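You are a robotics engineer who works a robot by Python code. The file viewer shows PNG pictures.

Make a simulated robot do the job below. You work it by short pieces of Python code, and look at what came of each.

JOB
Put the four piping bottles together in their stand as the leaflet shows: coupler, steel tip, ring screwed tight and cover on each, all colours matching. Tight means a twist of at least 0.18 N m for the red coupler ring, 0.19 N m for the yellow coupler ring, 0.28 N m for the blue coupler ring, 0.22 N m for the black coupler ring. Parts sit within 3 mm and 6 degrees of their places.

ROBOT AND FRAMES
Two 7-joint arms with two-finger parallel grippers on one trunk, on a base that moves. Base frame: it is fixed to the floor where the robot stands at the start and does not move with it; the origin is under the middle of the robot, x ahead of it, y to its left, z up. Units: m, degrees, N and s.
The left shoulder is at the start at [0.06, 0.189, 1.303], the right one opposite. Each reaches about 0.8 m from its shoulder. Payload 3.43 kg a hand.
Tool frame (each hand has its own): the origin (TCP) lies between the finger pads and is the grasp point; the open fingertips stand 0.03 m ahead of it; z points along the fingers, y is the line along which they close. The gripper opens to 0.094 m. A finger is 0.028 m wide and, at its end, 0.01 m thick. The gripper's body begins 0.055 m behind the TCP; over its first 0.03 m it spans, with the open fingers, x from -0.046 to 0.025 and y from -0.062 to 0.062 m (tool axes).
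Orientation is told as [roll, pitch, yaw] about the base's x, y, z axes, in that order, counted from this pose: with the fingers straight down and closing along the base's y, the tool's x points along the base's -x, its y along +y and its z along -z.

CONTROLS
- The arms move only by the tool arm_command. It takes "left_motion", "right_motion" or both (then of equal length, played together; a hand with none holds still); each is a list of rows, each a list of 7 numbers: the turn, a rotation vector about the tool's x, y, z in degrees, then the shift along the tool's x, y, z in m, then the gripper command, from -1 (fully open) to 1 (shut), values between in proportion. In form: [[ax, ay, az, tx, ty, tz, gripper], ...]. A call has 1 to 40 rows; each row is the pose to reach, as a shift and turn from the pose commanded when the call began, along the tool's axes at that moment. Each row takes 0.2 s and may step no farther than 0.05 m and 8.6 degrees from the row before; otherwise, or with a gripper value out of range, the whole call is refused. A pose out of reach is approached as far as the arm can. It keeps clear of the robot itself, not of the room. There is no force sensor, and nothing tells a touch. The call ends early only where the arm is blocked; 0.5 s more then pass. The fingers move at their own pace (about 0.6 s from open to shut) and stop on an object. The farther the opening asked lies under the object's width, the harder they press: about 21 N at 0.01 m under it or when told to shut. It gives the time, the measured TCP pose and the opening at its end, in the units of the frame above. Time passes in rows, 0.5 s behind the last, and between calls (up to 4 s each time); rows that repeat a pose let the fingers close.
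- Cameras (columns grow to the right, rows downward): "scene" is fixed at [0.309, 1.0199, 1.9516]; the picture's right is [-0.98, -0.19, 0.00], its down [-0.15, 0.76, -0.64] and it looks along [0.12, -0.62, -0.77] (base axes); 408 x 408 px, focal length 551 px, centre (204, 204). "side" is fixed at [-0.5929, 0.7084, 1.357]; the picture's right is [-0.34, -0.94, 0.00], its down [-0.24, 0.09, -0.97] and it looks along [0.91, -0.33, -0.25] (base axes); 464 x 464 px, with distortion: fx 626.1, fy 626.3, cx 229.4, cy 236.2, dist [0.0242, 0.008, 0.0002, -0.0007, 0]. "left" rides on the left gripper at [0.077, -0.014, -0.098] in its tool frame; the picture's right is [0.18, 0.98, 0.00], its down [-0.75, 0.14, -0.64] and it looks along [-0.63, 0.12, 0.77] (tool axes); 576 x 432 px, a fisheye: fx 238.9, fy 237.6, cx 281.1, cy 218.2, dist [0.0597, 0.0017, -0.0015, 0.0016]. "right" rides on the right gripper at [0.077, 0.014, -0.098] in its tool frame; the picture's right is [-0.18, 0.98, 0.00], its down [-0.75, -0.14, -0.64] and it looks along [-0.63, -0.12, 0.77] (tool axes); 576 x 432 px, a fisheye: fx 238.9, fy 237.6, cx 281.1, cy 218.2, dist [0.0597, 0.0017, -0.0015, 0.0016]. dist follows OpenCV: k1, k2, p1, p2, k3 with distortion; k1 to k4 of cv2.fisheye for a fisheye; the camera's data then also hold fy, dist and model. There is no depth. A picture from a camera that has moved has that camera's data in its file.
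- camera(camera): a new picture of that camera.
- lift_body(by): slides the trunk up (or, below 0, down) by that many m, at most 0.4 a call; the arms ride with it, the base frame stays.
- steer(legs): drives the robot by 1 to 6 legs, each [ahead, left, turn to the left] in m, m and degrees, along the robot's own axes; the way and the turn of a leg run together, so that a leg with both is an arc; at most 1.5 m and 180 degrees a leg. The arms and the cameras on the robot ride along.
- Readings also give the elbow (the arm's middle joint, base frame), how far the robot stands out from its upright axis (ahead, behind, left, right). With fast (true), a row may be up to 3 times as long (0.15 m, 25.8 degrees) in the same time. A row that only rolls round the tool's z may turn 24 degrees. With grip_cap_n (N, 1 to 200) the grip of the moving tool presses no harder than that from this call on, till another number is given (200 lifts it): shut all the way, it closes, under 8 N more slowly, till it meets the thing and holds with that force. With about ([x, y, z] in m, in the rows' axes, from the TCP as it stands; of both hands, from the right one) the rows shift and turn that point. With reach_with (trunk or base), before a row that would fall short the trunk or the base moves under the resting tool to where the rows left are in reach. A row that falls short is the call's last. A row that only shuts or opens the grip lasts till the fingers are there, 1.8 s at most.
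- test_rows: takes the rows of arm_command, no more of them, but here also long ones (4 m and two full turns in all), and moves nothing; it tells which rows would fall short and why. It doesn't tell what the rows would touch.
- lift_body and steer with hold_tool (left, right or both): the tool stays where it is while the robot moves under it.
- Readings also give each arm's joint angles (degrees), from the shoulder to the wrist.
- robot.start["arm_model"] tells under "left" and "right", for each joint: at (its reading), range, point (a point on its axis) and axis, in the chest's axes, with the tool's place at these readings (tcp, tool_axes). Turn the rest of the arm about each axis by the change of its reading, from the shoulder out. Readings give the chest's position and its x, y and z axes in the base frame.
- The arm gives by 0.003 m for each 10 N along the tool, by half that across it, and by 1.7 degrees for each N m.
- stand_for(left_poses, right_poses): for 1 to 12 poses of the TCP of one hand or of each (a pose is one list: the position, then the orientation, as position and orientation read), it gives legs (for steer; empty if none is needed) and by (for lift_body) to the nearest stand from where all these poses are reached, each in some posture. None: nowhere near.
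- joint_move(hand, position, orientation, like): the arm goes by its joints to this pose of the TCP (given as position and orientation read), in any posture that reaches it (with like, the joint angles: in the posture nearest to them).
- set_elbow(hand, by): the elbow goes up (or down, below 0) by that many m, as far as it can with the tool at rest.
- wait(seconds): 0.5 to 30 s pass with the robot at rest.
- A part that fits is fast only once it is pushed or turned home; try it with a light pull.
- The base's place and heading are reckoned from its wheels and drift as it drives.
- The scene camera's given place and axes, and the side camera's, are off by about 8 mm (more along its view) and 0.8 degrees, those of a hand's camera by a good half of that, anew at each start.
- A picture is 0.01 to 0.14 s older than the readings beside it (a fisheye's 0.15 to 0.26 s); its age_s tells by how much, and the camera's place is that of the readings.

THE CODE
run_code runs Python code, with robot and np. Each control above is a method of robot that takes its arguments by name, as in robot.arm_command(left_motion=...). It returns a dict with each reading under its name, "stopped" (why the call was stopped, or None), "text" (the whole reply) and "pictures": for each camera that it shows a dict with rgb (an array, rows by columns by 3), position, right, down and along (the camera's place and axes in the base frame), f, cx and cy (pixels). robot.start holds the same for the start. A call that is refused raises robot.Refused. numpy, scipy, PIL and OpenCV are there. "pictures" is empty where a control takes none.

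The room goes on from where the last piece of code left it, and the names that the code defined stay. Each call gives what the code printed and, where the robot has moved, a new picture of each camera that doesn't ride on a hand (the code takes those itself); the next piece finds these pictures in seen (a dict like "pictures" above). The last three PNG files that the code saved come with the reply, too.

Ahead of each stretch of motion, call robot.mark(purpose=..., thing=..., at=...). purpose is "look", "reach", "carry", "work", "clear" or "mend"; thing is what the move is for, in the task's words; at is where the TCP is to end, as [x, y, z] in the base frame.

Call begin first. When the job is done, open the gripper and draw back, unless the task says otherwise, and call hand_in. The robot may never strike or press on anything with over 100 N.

Request:
begin()

```text
The code runs in /workdir/runs/start0.
clock: 0.0
left_position: [0.3926, 0.2693, 1.1178]
left_orientation: [0.0, 0.2, 0.0]
left_finger_gap: 0.094
left_joint angles: [13.4, 19.8, 21.6, 111.4, 0.0, 27.2, -13.4]
left_elbow: [0.2401, 0.2298, 1.5498]
right_position: [0.345, -0.0616, 1.214]
right_orientation: [0.1, 0.1, 0.0]
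right_finger_gap: 0.0941
right_joint angles: [-24.0, 8.6, 9.3, 120.9, 0.0, 41.2, 24.0]
right_elbow: [0.1568, -0.1477, 1.5995]
trunk travel left (down, up): [-0.875, 0.115]
robot x, y, heading: [0.0003, 0.0001, 0.1]
stands out: [0.441, 0.23, 0.33, 0.275]
chest position: [0.0013, 0.0002, 1.3024]
chest axes: [[1.0, 0.0, -0.0012], [0.0, 1.0, -0.0006], [0.0012, 0.0006, 1.0]]
at 0 s; pictures: scene, side
```

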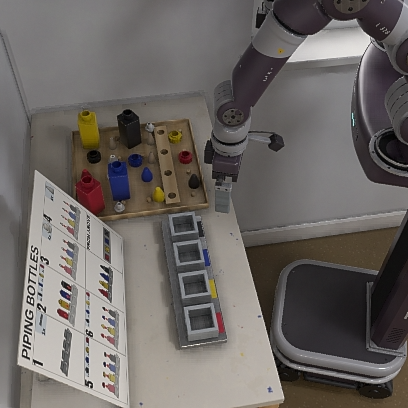

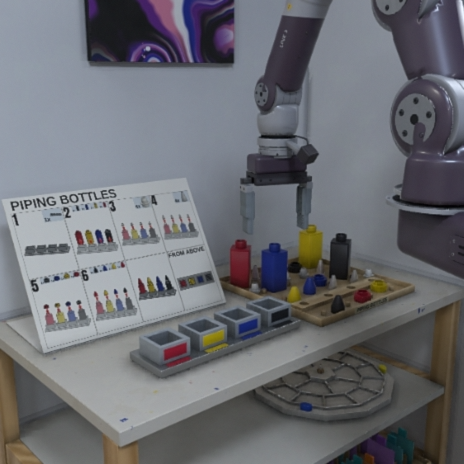

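```python
import numpy as np, cv2, os
from PIL import Image
print(os.getcwd())
print(robot.start.keys())
print(robot.start['arm_model'])
def save(name, rgb, s=1, crop=None):
    im=rgb
    if crop is not None:
        x0,y0,x1,y1=crop; im=im[y0:y1,x0:x1]
    if s!=1: im=cv2.resize(im,None,fx=s,fy=s,interpolation=cv2.INTER_CUBIC)
    Image.fromarray(im).save(name)
P={}
for c in ['scene','side','left','right']:
    r=robot.camera(camera=c); P[c]=r['pictures'][c]
    print(c,{k:v for k,v in P[c].items() if k!='rgb'})
save('l.png',P['left']['rgb'],2); save('r.png',P['right']['rgb'],2)
save('side.png',P['side']['rgb'],4,(0,170,240,360))
```

```text
/workdir/runs/start0
dict_keys(['stopped', 'text', 'clock', 'left_position', 'left_orientation', 'left_finger_gap', 'left_joint angles', 'left_elbow', 'right_position', 'right_orientation', 'right_finger_gap', 'right_joint angles', 'right_elbow', 'trunk travel left (down, up)', 'robot x, y, heading', 'stands out', 'chest position', 'chest axes', 'pictures', 'arm_model'])
{'left': {'at': [13.41, 19.82, 21.6, 111.36, -0.01, 27.21, -13.41], 'range': [[-129.0, 129.0], [-18.0, 155.0], [-26.0, 95.0], [2.0, 147.0], [-164.0, 164.0], [-115.0, 55.0], [-172.0, 172.0]], 'point': [[0.0585, 0.1882, -0.0994], [0.0584, 0.1881, 0.0006], [0.1106, 0.2005, 0.15], [0.2379, 0.2308, 0.2463], [0.3065, 0.2472, 0.1853], [0.3885, 0.2668, 0.0218], [0.3886, 0.2669, -0.0482]], 'axis': [[-0.0012, -0.0006, 1.0], [-0.232, 0.9727, 0.0003], [-0.232, 0.9727, 0.0003], [-0.232, 0.9727, 0.0003], [-0.446, -0.1066, 0.8887], [-0.2319, 0.9727, 0.0003], [-0.0014, -0.0006, 1.0]], 'slides': [False, False, False, False, False, False, False], 'tcp': [0.3888, 0.267, -0.1832], 'tool_axes': [[-1.0, 0.0, -0.0014], [0.0, 1.0, 0.0006], [0.0014, 0.0006, -1.0]]}, 'right': {'at': [-23.97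, 8.64, 9.25, 120.94, -0.01, 41.16, 23.98], 'range': [[-129.0, 129.0], [-18.0, 155.0], [-26.0, 95.0], [2.0, 147.0], [-164.0, 164.0], [-115.0, 55.0], [-172.0, 172.0]], 'point': [[0.0585, -0.1895, -0.0996], [0.0584, -0.1896, 0.0004], [0.08, -0.18, 0.1574], [0.1545, -0.1468, 0.2979], [0.2305, -0.113, 0.2557], [0.3413, -0.0638, 0.1174], [0.3414, -0.0637, 0.0474]], 'axis': [[0.0012, 0.0006, -1.0], [-0.4063, 0.9137, 0.0], [-0.4063, 0.9137, 0.0], [-0.4063, 0.9137, 0.0], [0.6025, 0.2679, -0.7518], [-0.4064, 0.9137, -0.0001], [0.0015, 0.0006, -1.0]], 'slides': [False, False, False, False, False, False, False], 'tcp': [0.3416, -0.0636, -0.0876], 'tool_axes': [[-1.0, -0.0001, -0.0015], [-0.0001, 1.0, 0.0006], [0.0015, 0.0006, -1.0]]}}
scene {'position': array([0.309 , 1.0199, 1.9516]), 'right': array([-0.981 , -0.1941,  0.    ]), 'down': array([-0.1498,  0.757 , -0.6361]), 'along': array([ 0.1235, -0.624 , -0.7716]), 'f': 551.2, 'cx': 204.0, 'cy': 204.0, 'age_s': 0.025}
side {'position': array([-0.5929,  0.7084,  1.357 ]), 'right': array([-0.3377, -0.9413,  0.    ]), 'down': array([-0.2386,  0.0856, -0.9673]), 'along': array([ 0.9105, -0.3266, -0.2535]), 'f': 626.1, 'cx': 229.4, 'cy': 236.2, 'fy': 626.3, 'dist': array([ 0.0242,  0.008 ,  0.0002, -0.0007,  0.    ]), 'model': 'radial', 'age_s': 0.042}
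left {'position': array([0.314 , 0.2531, 1.2162]), 'right': array([-0.1861,  0.9825, -0.0011]), 'down': array([0.7541, 0.1435, 0.6409]), 'along': array([ 0.6299,  0.1184, -0.7675]), 'f': 238.9, 'cx': 281.1, 'cy': 218.2, 'fy': 237.6, 'dist': array([ 0.0597,  0.0017, -0.0015,  0.0016]), 'model': 'fisheye', 'age_s': 0.207}
right {'position': array([ 0.2695, -0.0462,  1.3112]), 'right': array([ 1.837e-01,  9.830e-01, -1.000e-04]), 'down': array([ 0.7545, -0.1411,  0.641 ]), 'along': array([ 0.63  , -0.1179, -0.7675]), 'f': 238.9, 'cx': 281.1, 'cy': 218.2, 'fy': 237.6, 'dist': array([ 0.0597,  0.0017, -0.0015,  0.0016]), 'model': 'fisheye', 'age_s': 0.241}
at 0 s; pictures: l.png, r.png, side.png
```

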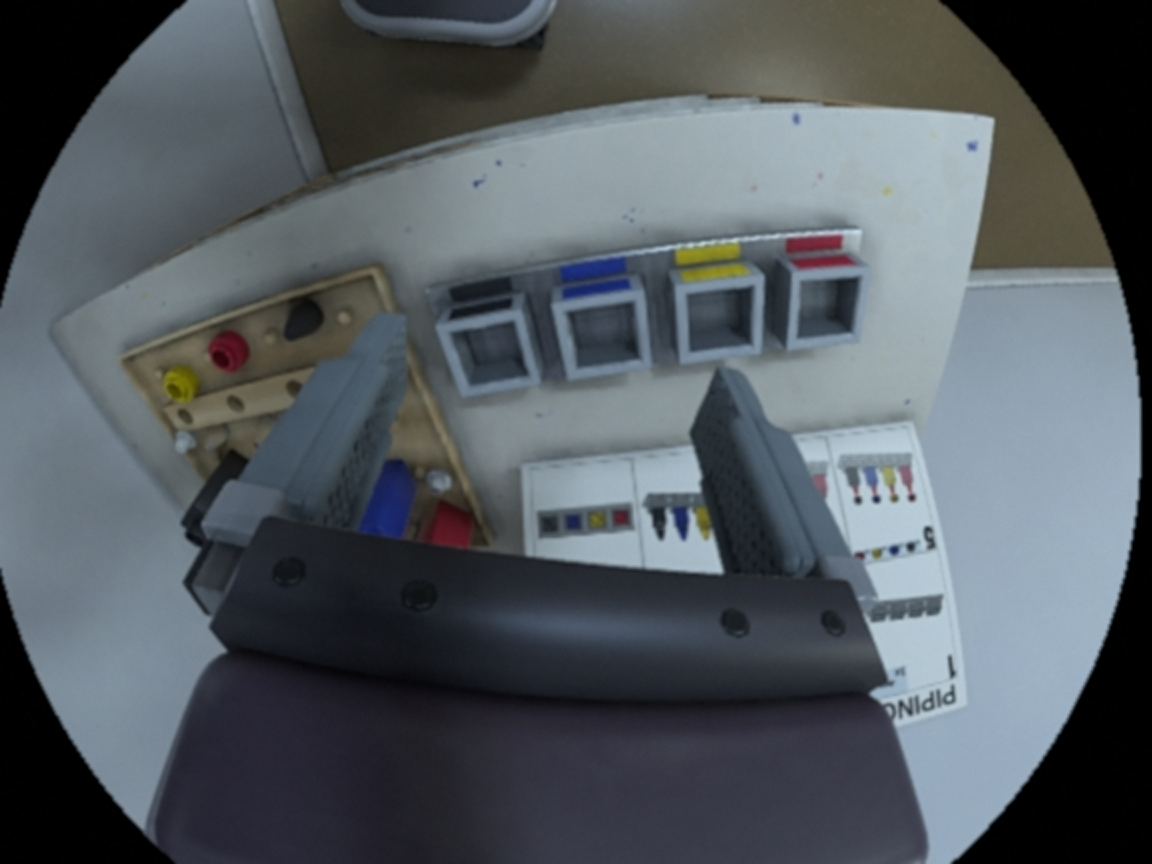

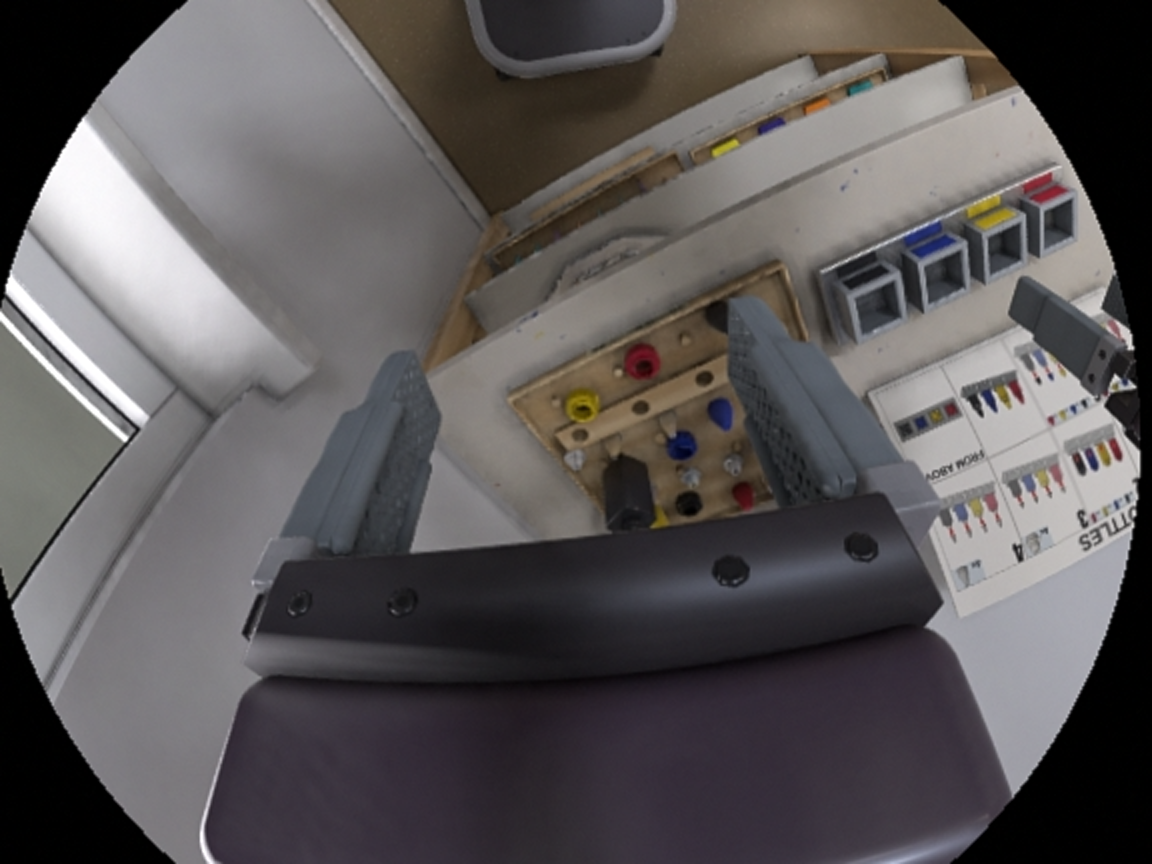

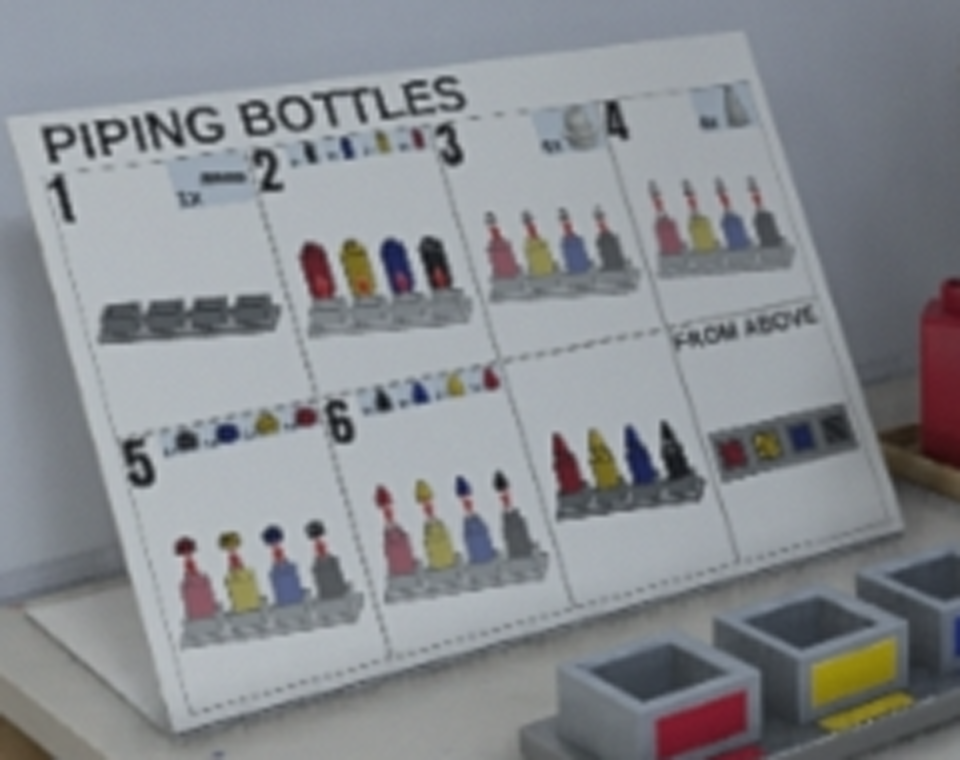

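```python
def avg(c,n=6):
    ims=[robot.camera(camera=c)['pictures'][c] for _ in range(n)]
    p=dict(ims[-1]); p['rgb']=np.mean([i['rgb'].astype(float) for i in ims],0).round().astype(np.uint8)
    print(c,'std',np.std([i['rgb'].astype(float) for i in ims],0).mean())
    return p
P0={c:avg(c) for c in ['scene','side','left','right']}
save('a.png',P0['scene']['rgb'],7,(60,95,220,235))
save('b.png',P0['side']['rgb'],6,(210,210,430,340))
save('c.png',P0['right']['rgb'],6,(245,120,415,275))
```

```text
scene std 0.6623279444106798
side std 0.6631185223754653
left std 5.210483188564758
right std 7.010326556574604
at 0 s; pictures: a.png, b.png, c.png
```

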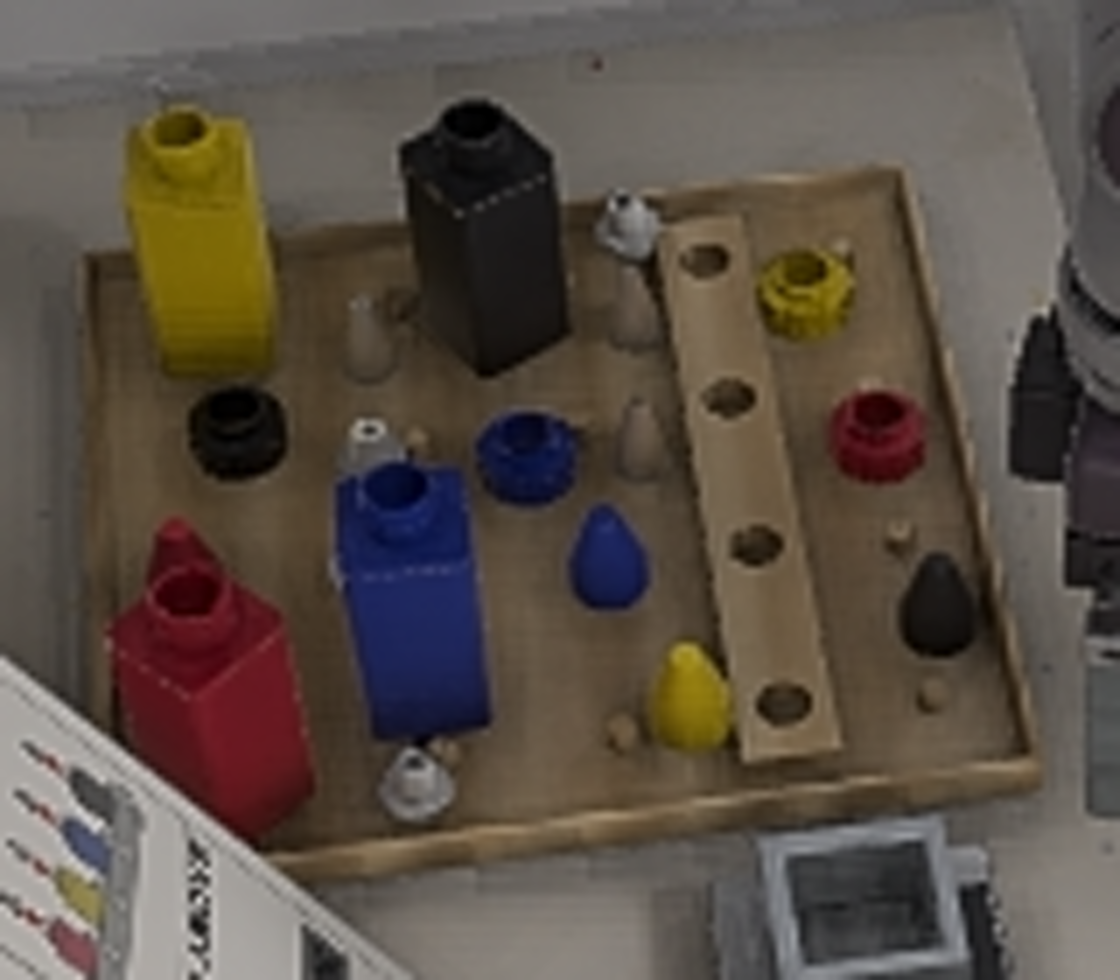

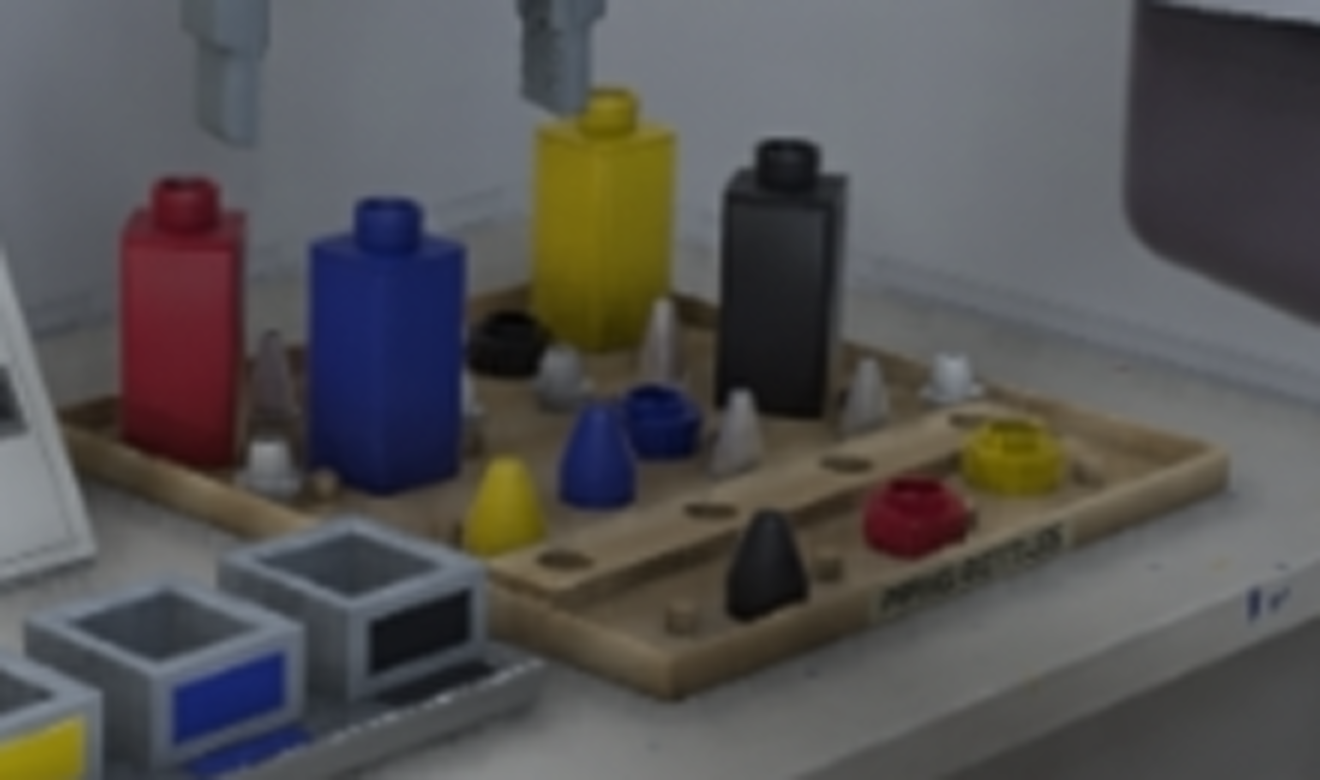

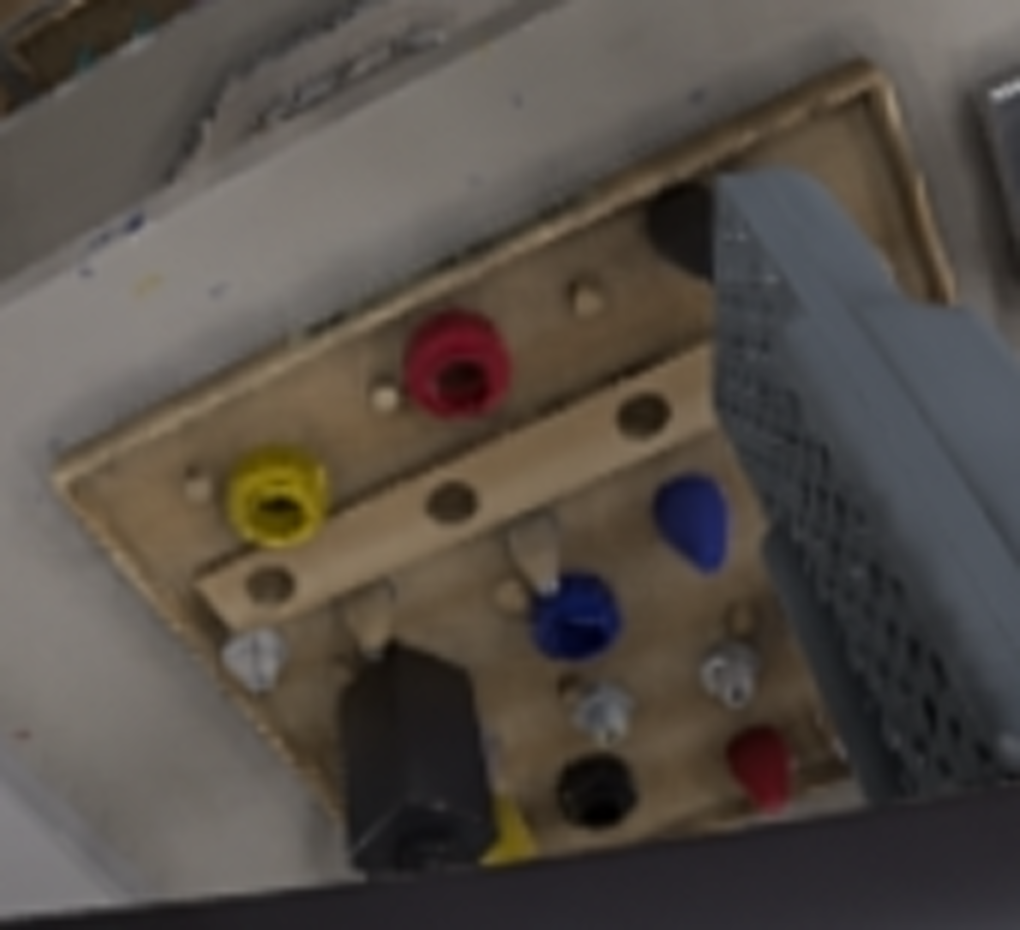

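```python
from scipy.spatial.transform import Rotation as Rot
from scipy.optimize import least_squares
def camR(p): return np.array([p['right'],p['down'],p['along']],float)  # rows
def orth(M):
    U,S,Vt=np.linalg.svd(M); return U@Vt
def proj(p,X):
    X=np.atleast_2d(np.array(X,float))
    Xc=(X-p['position'])@orth(camR(p)).T
    fx=p['f']; fy=p.get('fy',fx); m=p.get('model')
    if m=='fisheye':
        r=np.hypot(Xc[:,0],Xc[:,1]); th=np.arctan2(r,Xc[:,2]); k=p['dist']
        td=th*(1+k[0]*th**2+k[1]*th**4+k[2]*th**6+k[3]*th**8)
        s=td/np.maximum(r,1e-12); x=Xc[:,0]*s; y=Xc[:,1]*s
    else:
        x=Xc[:,0]/Xc[:,2]; y=Xc[:,1]/Xc[:,2]
        if m=='radial':
            k1,k2,p1,p2,k3=p['dist']; r2=x*x+y*y; s=1+k1*r2+k2*r2**2+k3*r2**3
            x,y=x*s+2*p1*x*y+p2*(r2+2*x*x), y*s+p1*(r2+2*y*y)+2*p2*x*y
    return np.c_[fx*x+p['cx'],fy*y+p['cy']]
def ray(p,uv):
    uv=np.atleast_2d(np.array(uv,float)); fx=p['f']; fy=p.get('fy',fx); m=p.get('model')
    x=(uv[:,0]-p['cx'])/fx; y=(uv[:,1]-p['cy'])/fy
    if m=='fisheye':
        td=np.hypot(x,y); th=td.copy(); k=p['dist']
        for _ in range(20):
            f=th*(1+k[0]*th**2+k[1]*th**4+k[2]*th**6+k[3]*th**8)-td
            th-=f/(1+3*k[0]*th**2+5*k[1]*th**4+7*k[2]*th**6+9*k[3]*th**8)
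        s=np.sin(th)/np.maximum(td,1e-12); d=np.c_[x*s,y*s,np.cos(th)]
    else:
        if m=='radial':
            k1,k2,p1,p2,k3=p['dist']; x0,y0=x.copy(),y.copy()
            for _ in range(20):
                r2=x*x+y*y; s=1+k1*r2+k2*r2**2+k3*r2**3
                x,y=(x0-2*p1*x*y-p2*(r2+2*x*x))/s,(y0-p1*(r2+2*y*y)-2*p2*x*y)/s
        d=np.c_[x,y,np.ones_like(x)]
    d=d@orth(camR(p)); return d/np.linalg.norm(d,axis=1)[:,None]
def onz(p,uv,z):
    d=ray(p,uv); t=(z-p['position'][2])/d[:,2]; return p['position']+d*t[:,None]
def tri(obs):
    A=np.zeros((3,3)); b=np.zeros(3)
    for p,uv in obs:
        d=ray(p,uv)[0]; M=np.eye(3)-np.outer(d,d); A+=M; b+=M@p['position']
    X=np.linalg.solve(A,b)
    return X,[np.round(proj(p,X)[0]-uv,1).tolist() for p,uv in obs]
def rect(name,rgb,q,W,H):
    M=cv2.getPerspectiveTransform(np.float32(q),np.float32([[0,0],[W,0],[W,H],[0,H]]))
    Image.fromarray(cv2.warpPerspective(rgb,M,(W,H),flags=cv2.INTER_LANCZOS4)).save(name)
rect('a.png',P0['side']['rgb'],[[2,199],[186,178],[226,302],[43,353]],1400,1000)
rect('b.png',P0['scene']['rgb'],[[18,364],[36,170],[123,237],[129,409]],1400,1000)
save('c.png',P0['left']['rgb'][::-1,::-1].copy(),5,(80,60,330,240))
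```

```text
at 0 s; pictures: a.png, b.png, c.png
```

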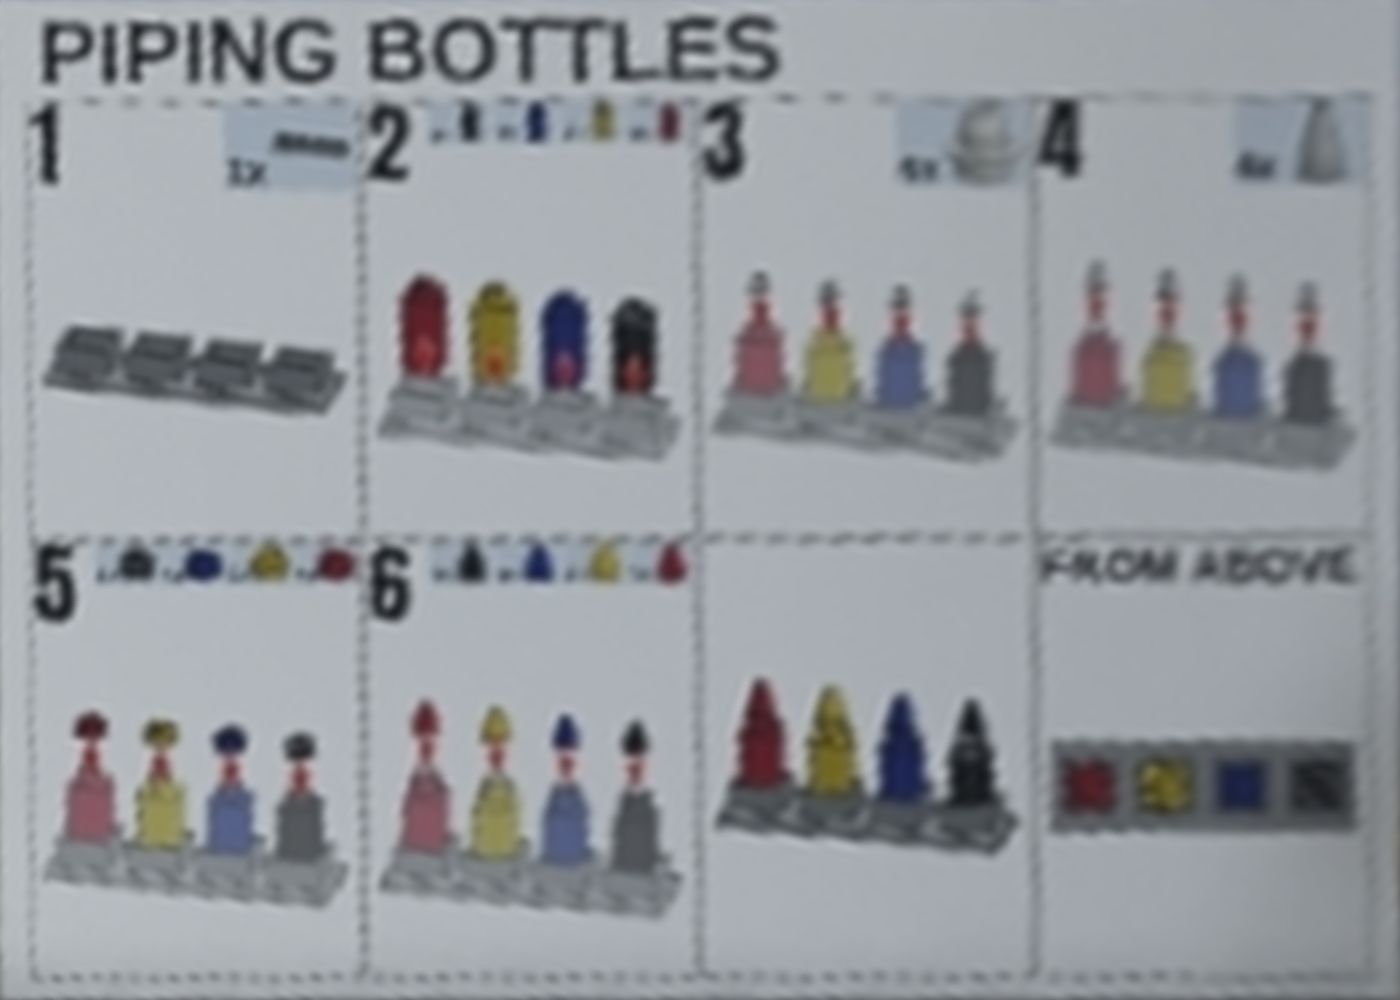

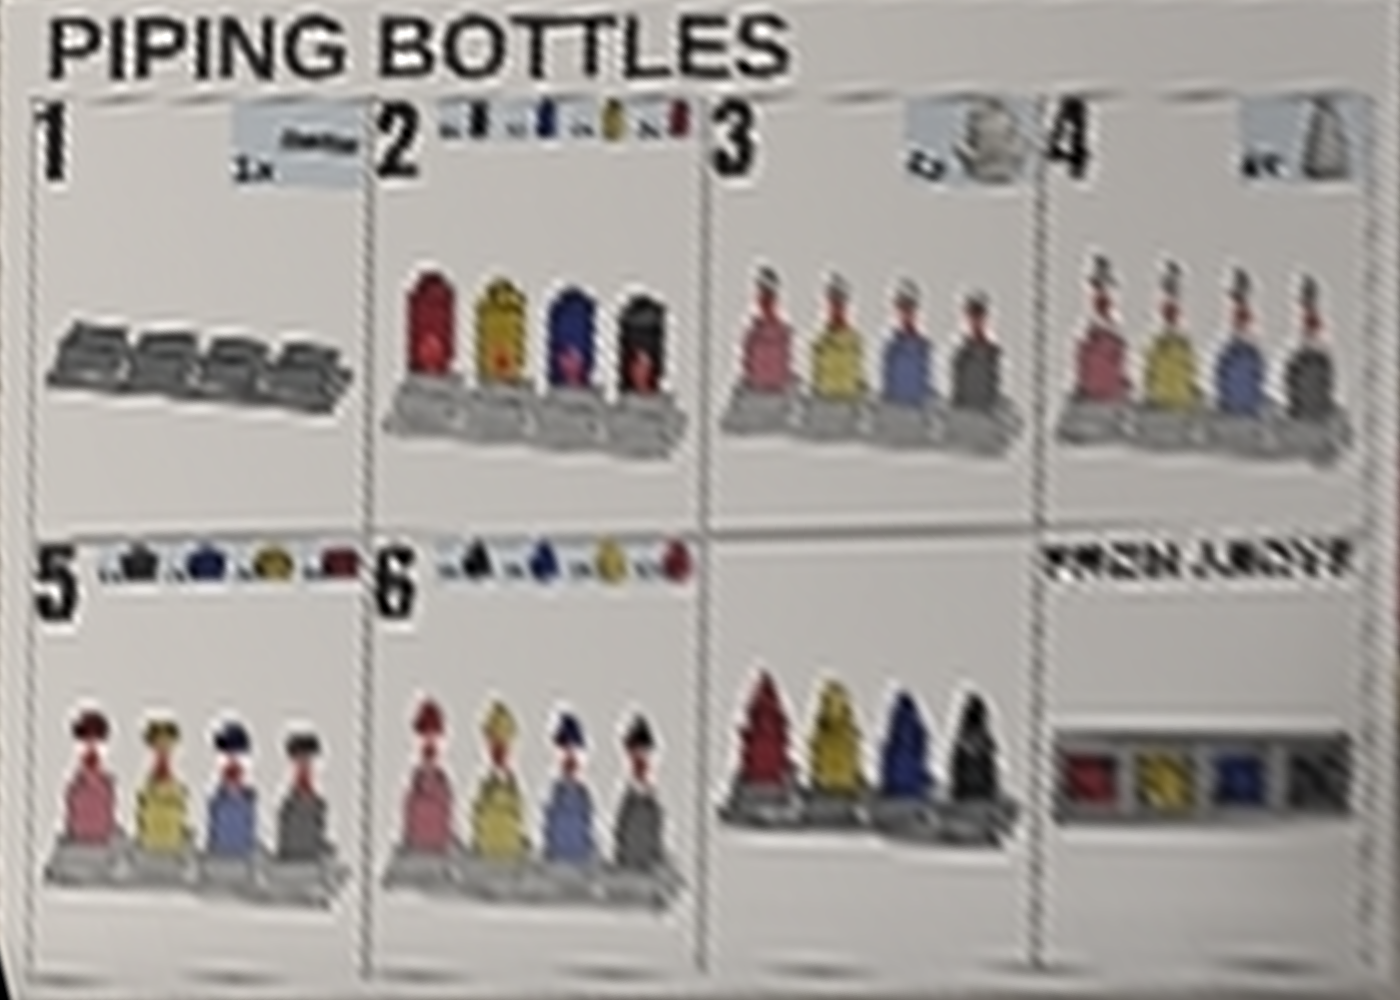

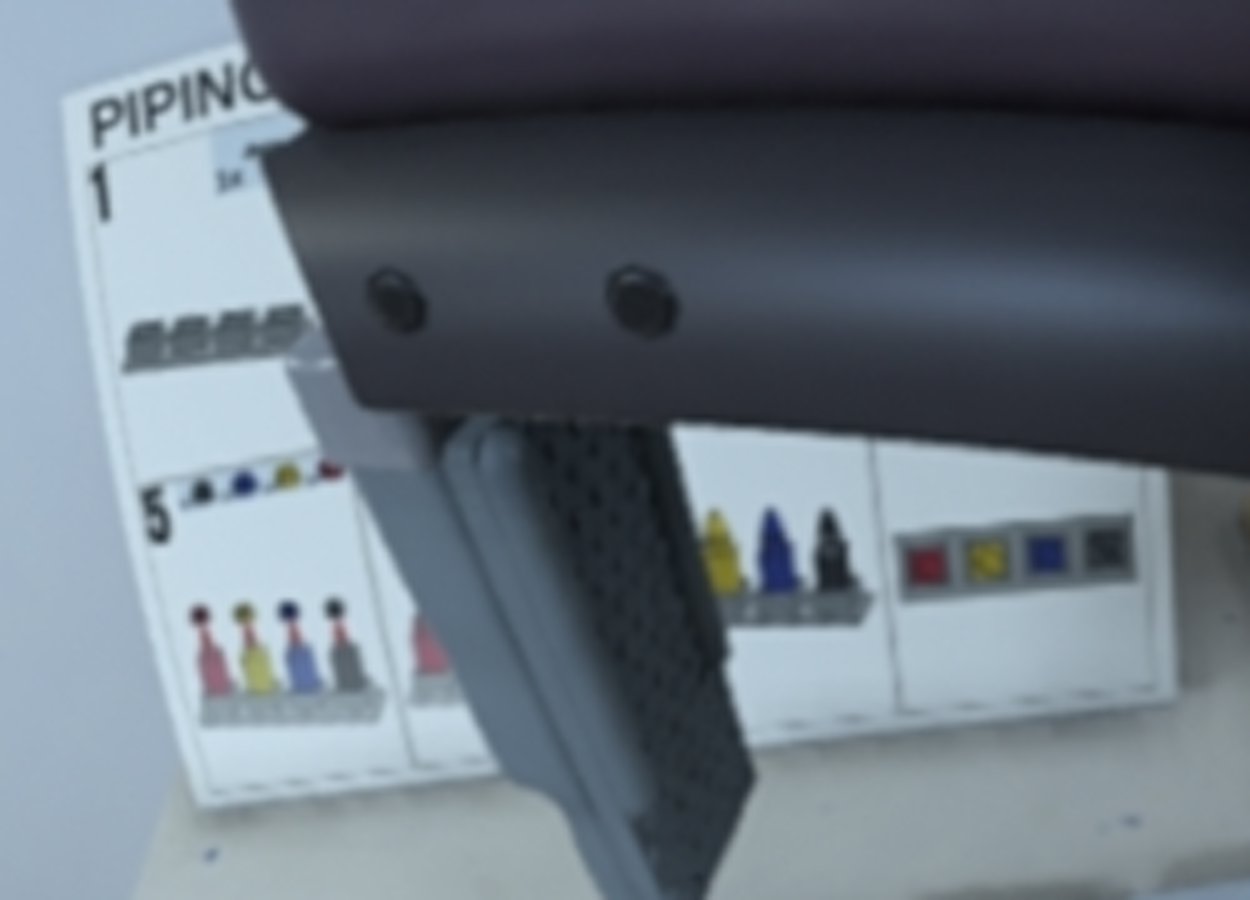

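```python
def show(name,p,crop,s,gam=1.0,pts=None,lines=None):
    x0,y0,x1,y1=crop
    im=p['rgb'][y0:y1,x0:x1].astype(np.float32)/255
    im=cv2.resize(im,None,fx=s,fy=s,interpolation=cv2.INTER_CUBIC)
    im=(np.clip(im,0,1)**gam*255).astype(np.uint8).copy()
    T=lambda uv:((np.array(uv)-[x0,y0])*s-0.5)
    if lines is not None:
        for L in lines:
            col=(0,255,0)
            if isinstance(L,tuple): L,col=L
            q=T(proj(p,L)); cv2.polylines(im,[np.int32(q*16)],False,col,1,cv2.LINE_AA,4)
    if pts is not None:
        for X in pts:
            q=T(proj(p,X)[0]); cv2.drawMarker(im,(int(round(q[0])),int(round(q[1]))),(255,0,255),cv2.MARKER_CROSS,9,1)
    Image.fromarray(im).save(name)
show('a.png',P0['scene'],(150,205,240,355),7,0.8)
show('b.png',P0['side'],(120,285,310,385),7,0.8)
show('c.png',P0['left'],(205,105,445,205),6,0.9)
```

```text
at 0 s; pictures: a.png, b.png, c.png
```

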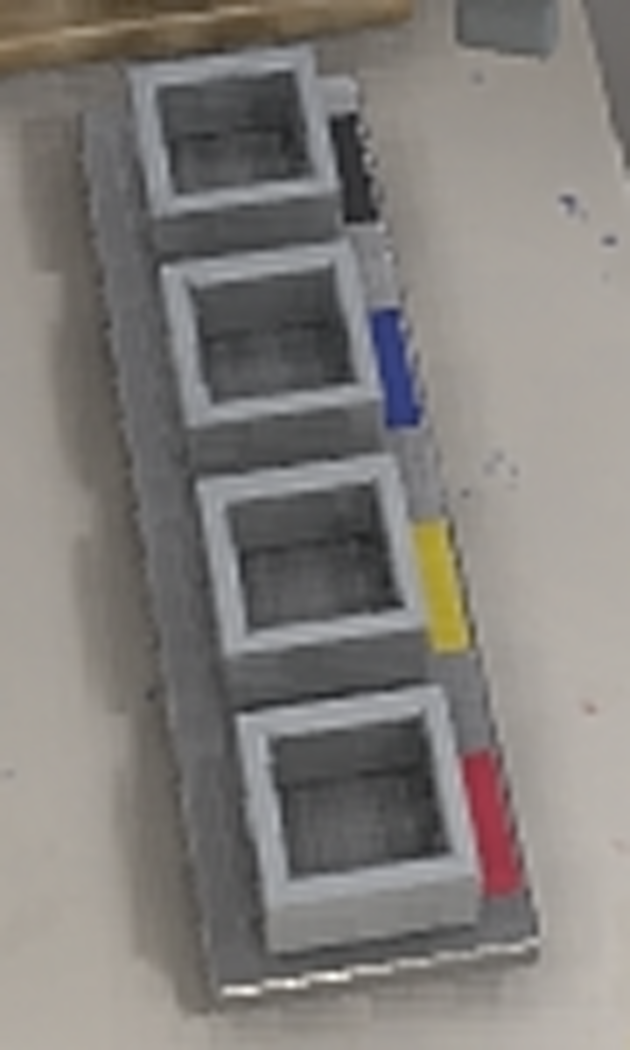

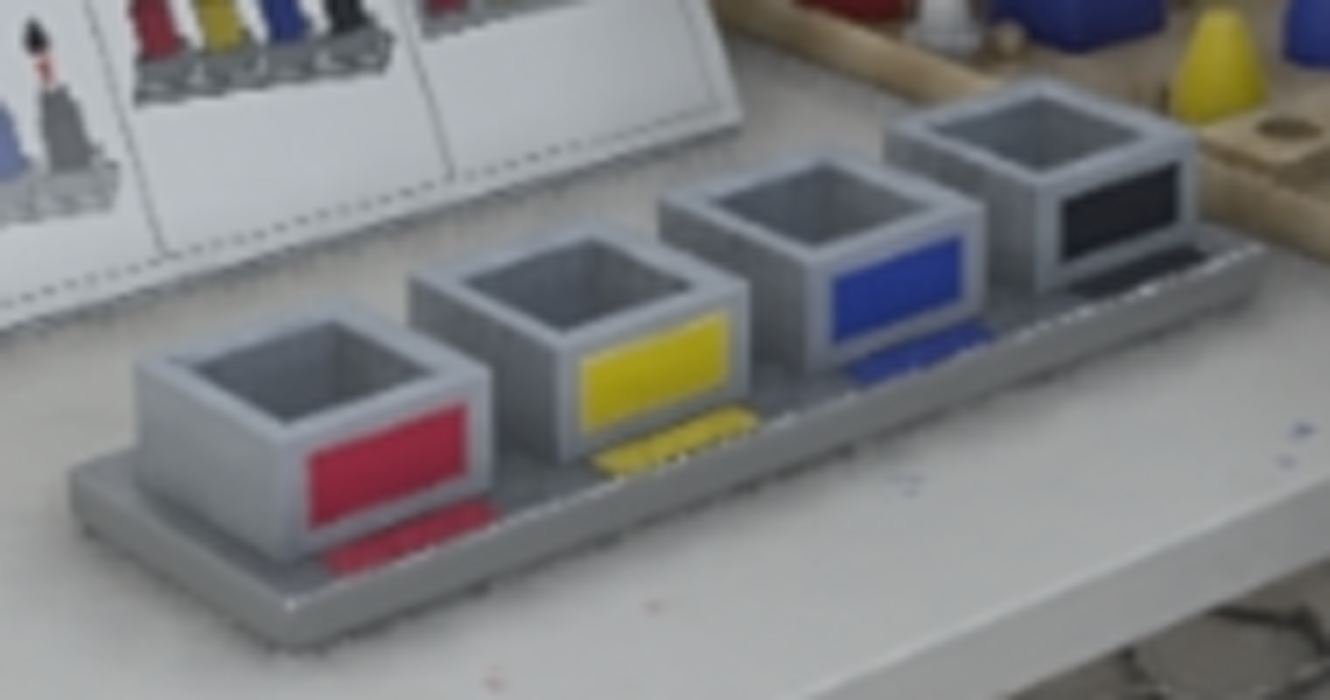

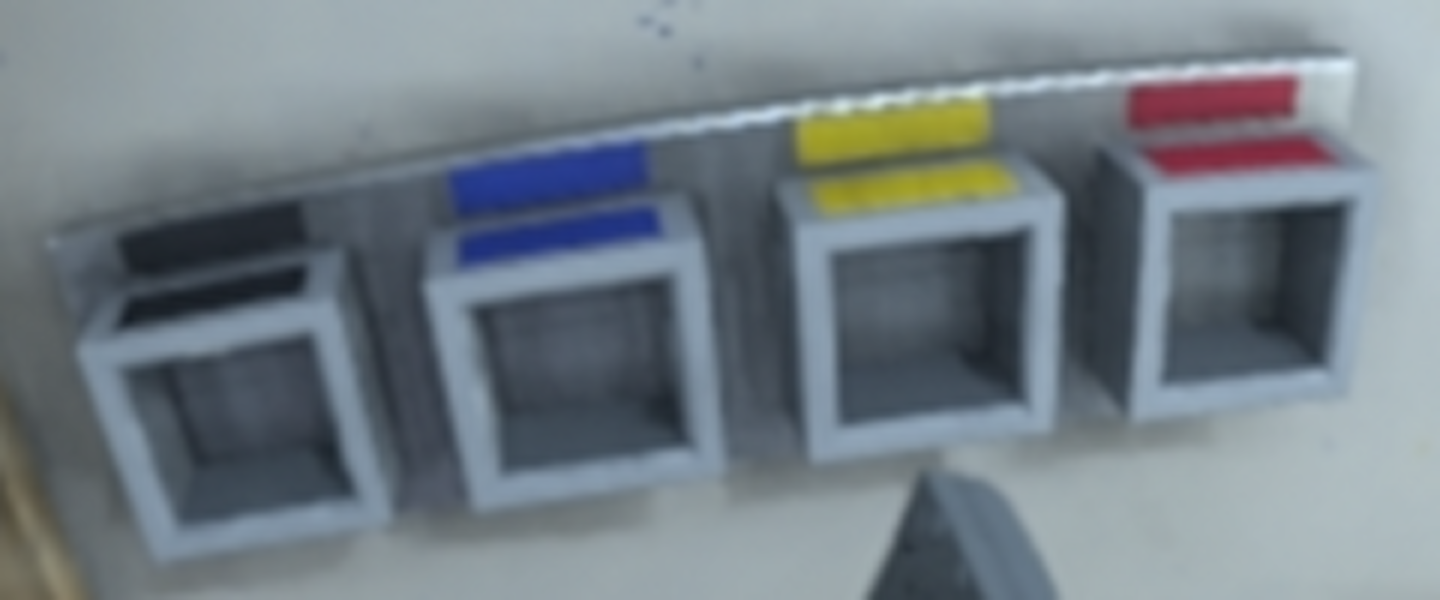

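```python
show('a.png',P0['right'],(400,75,550,185),8,0.8)
show('b.png',P0['left'],(50,125,260,285),6,0.8)
show('c.png',P0['side'],(220,165,340,240),9,0.8)
```

```text
at 0 s; pictures: a.png, b.png, c.png
```

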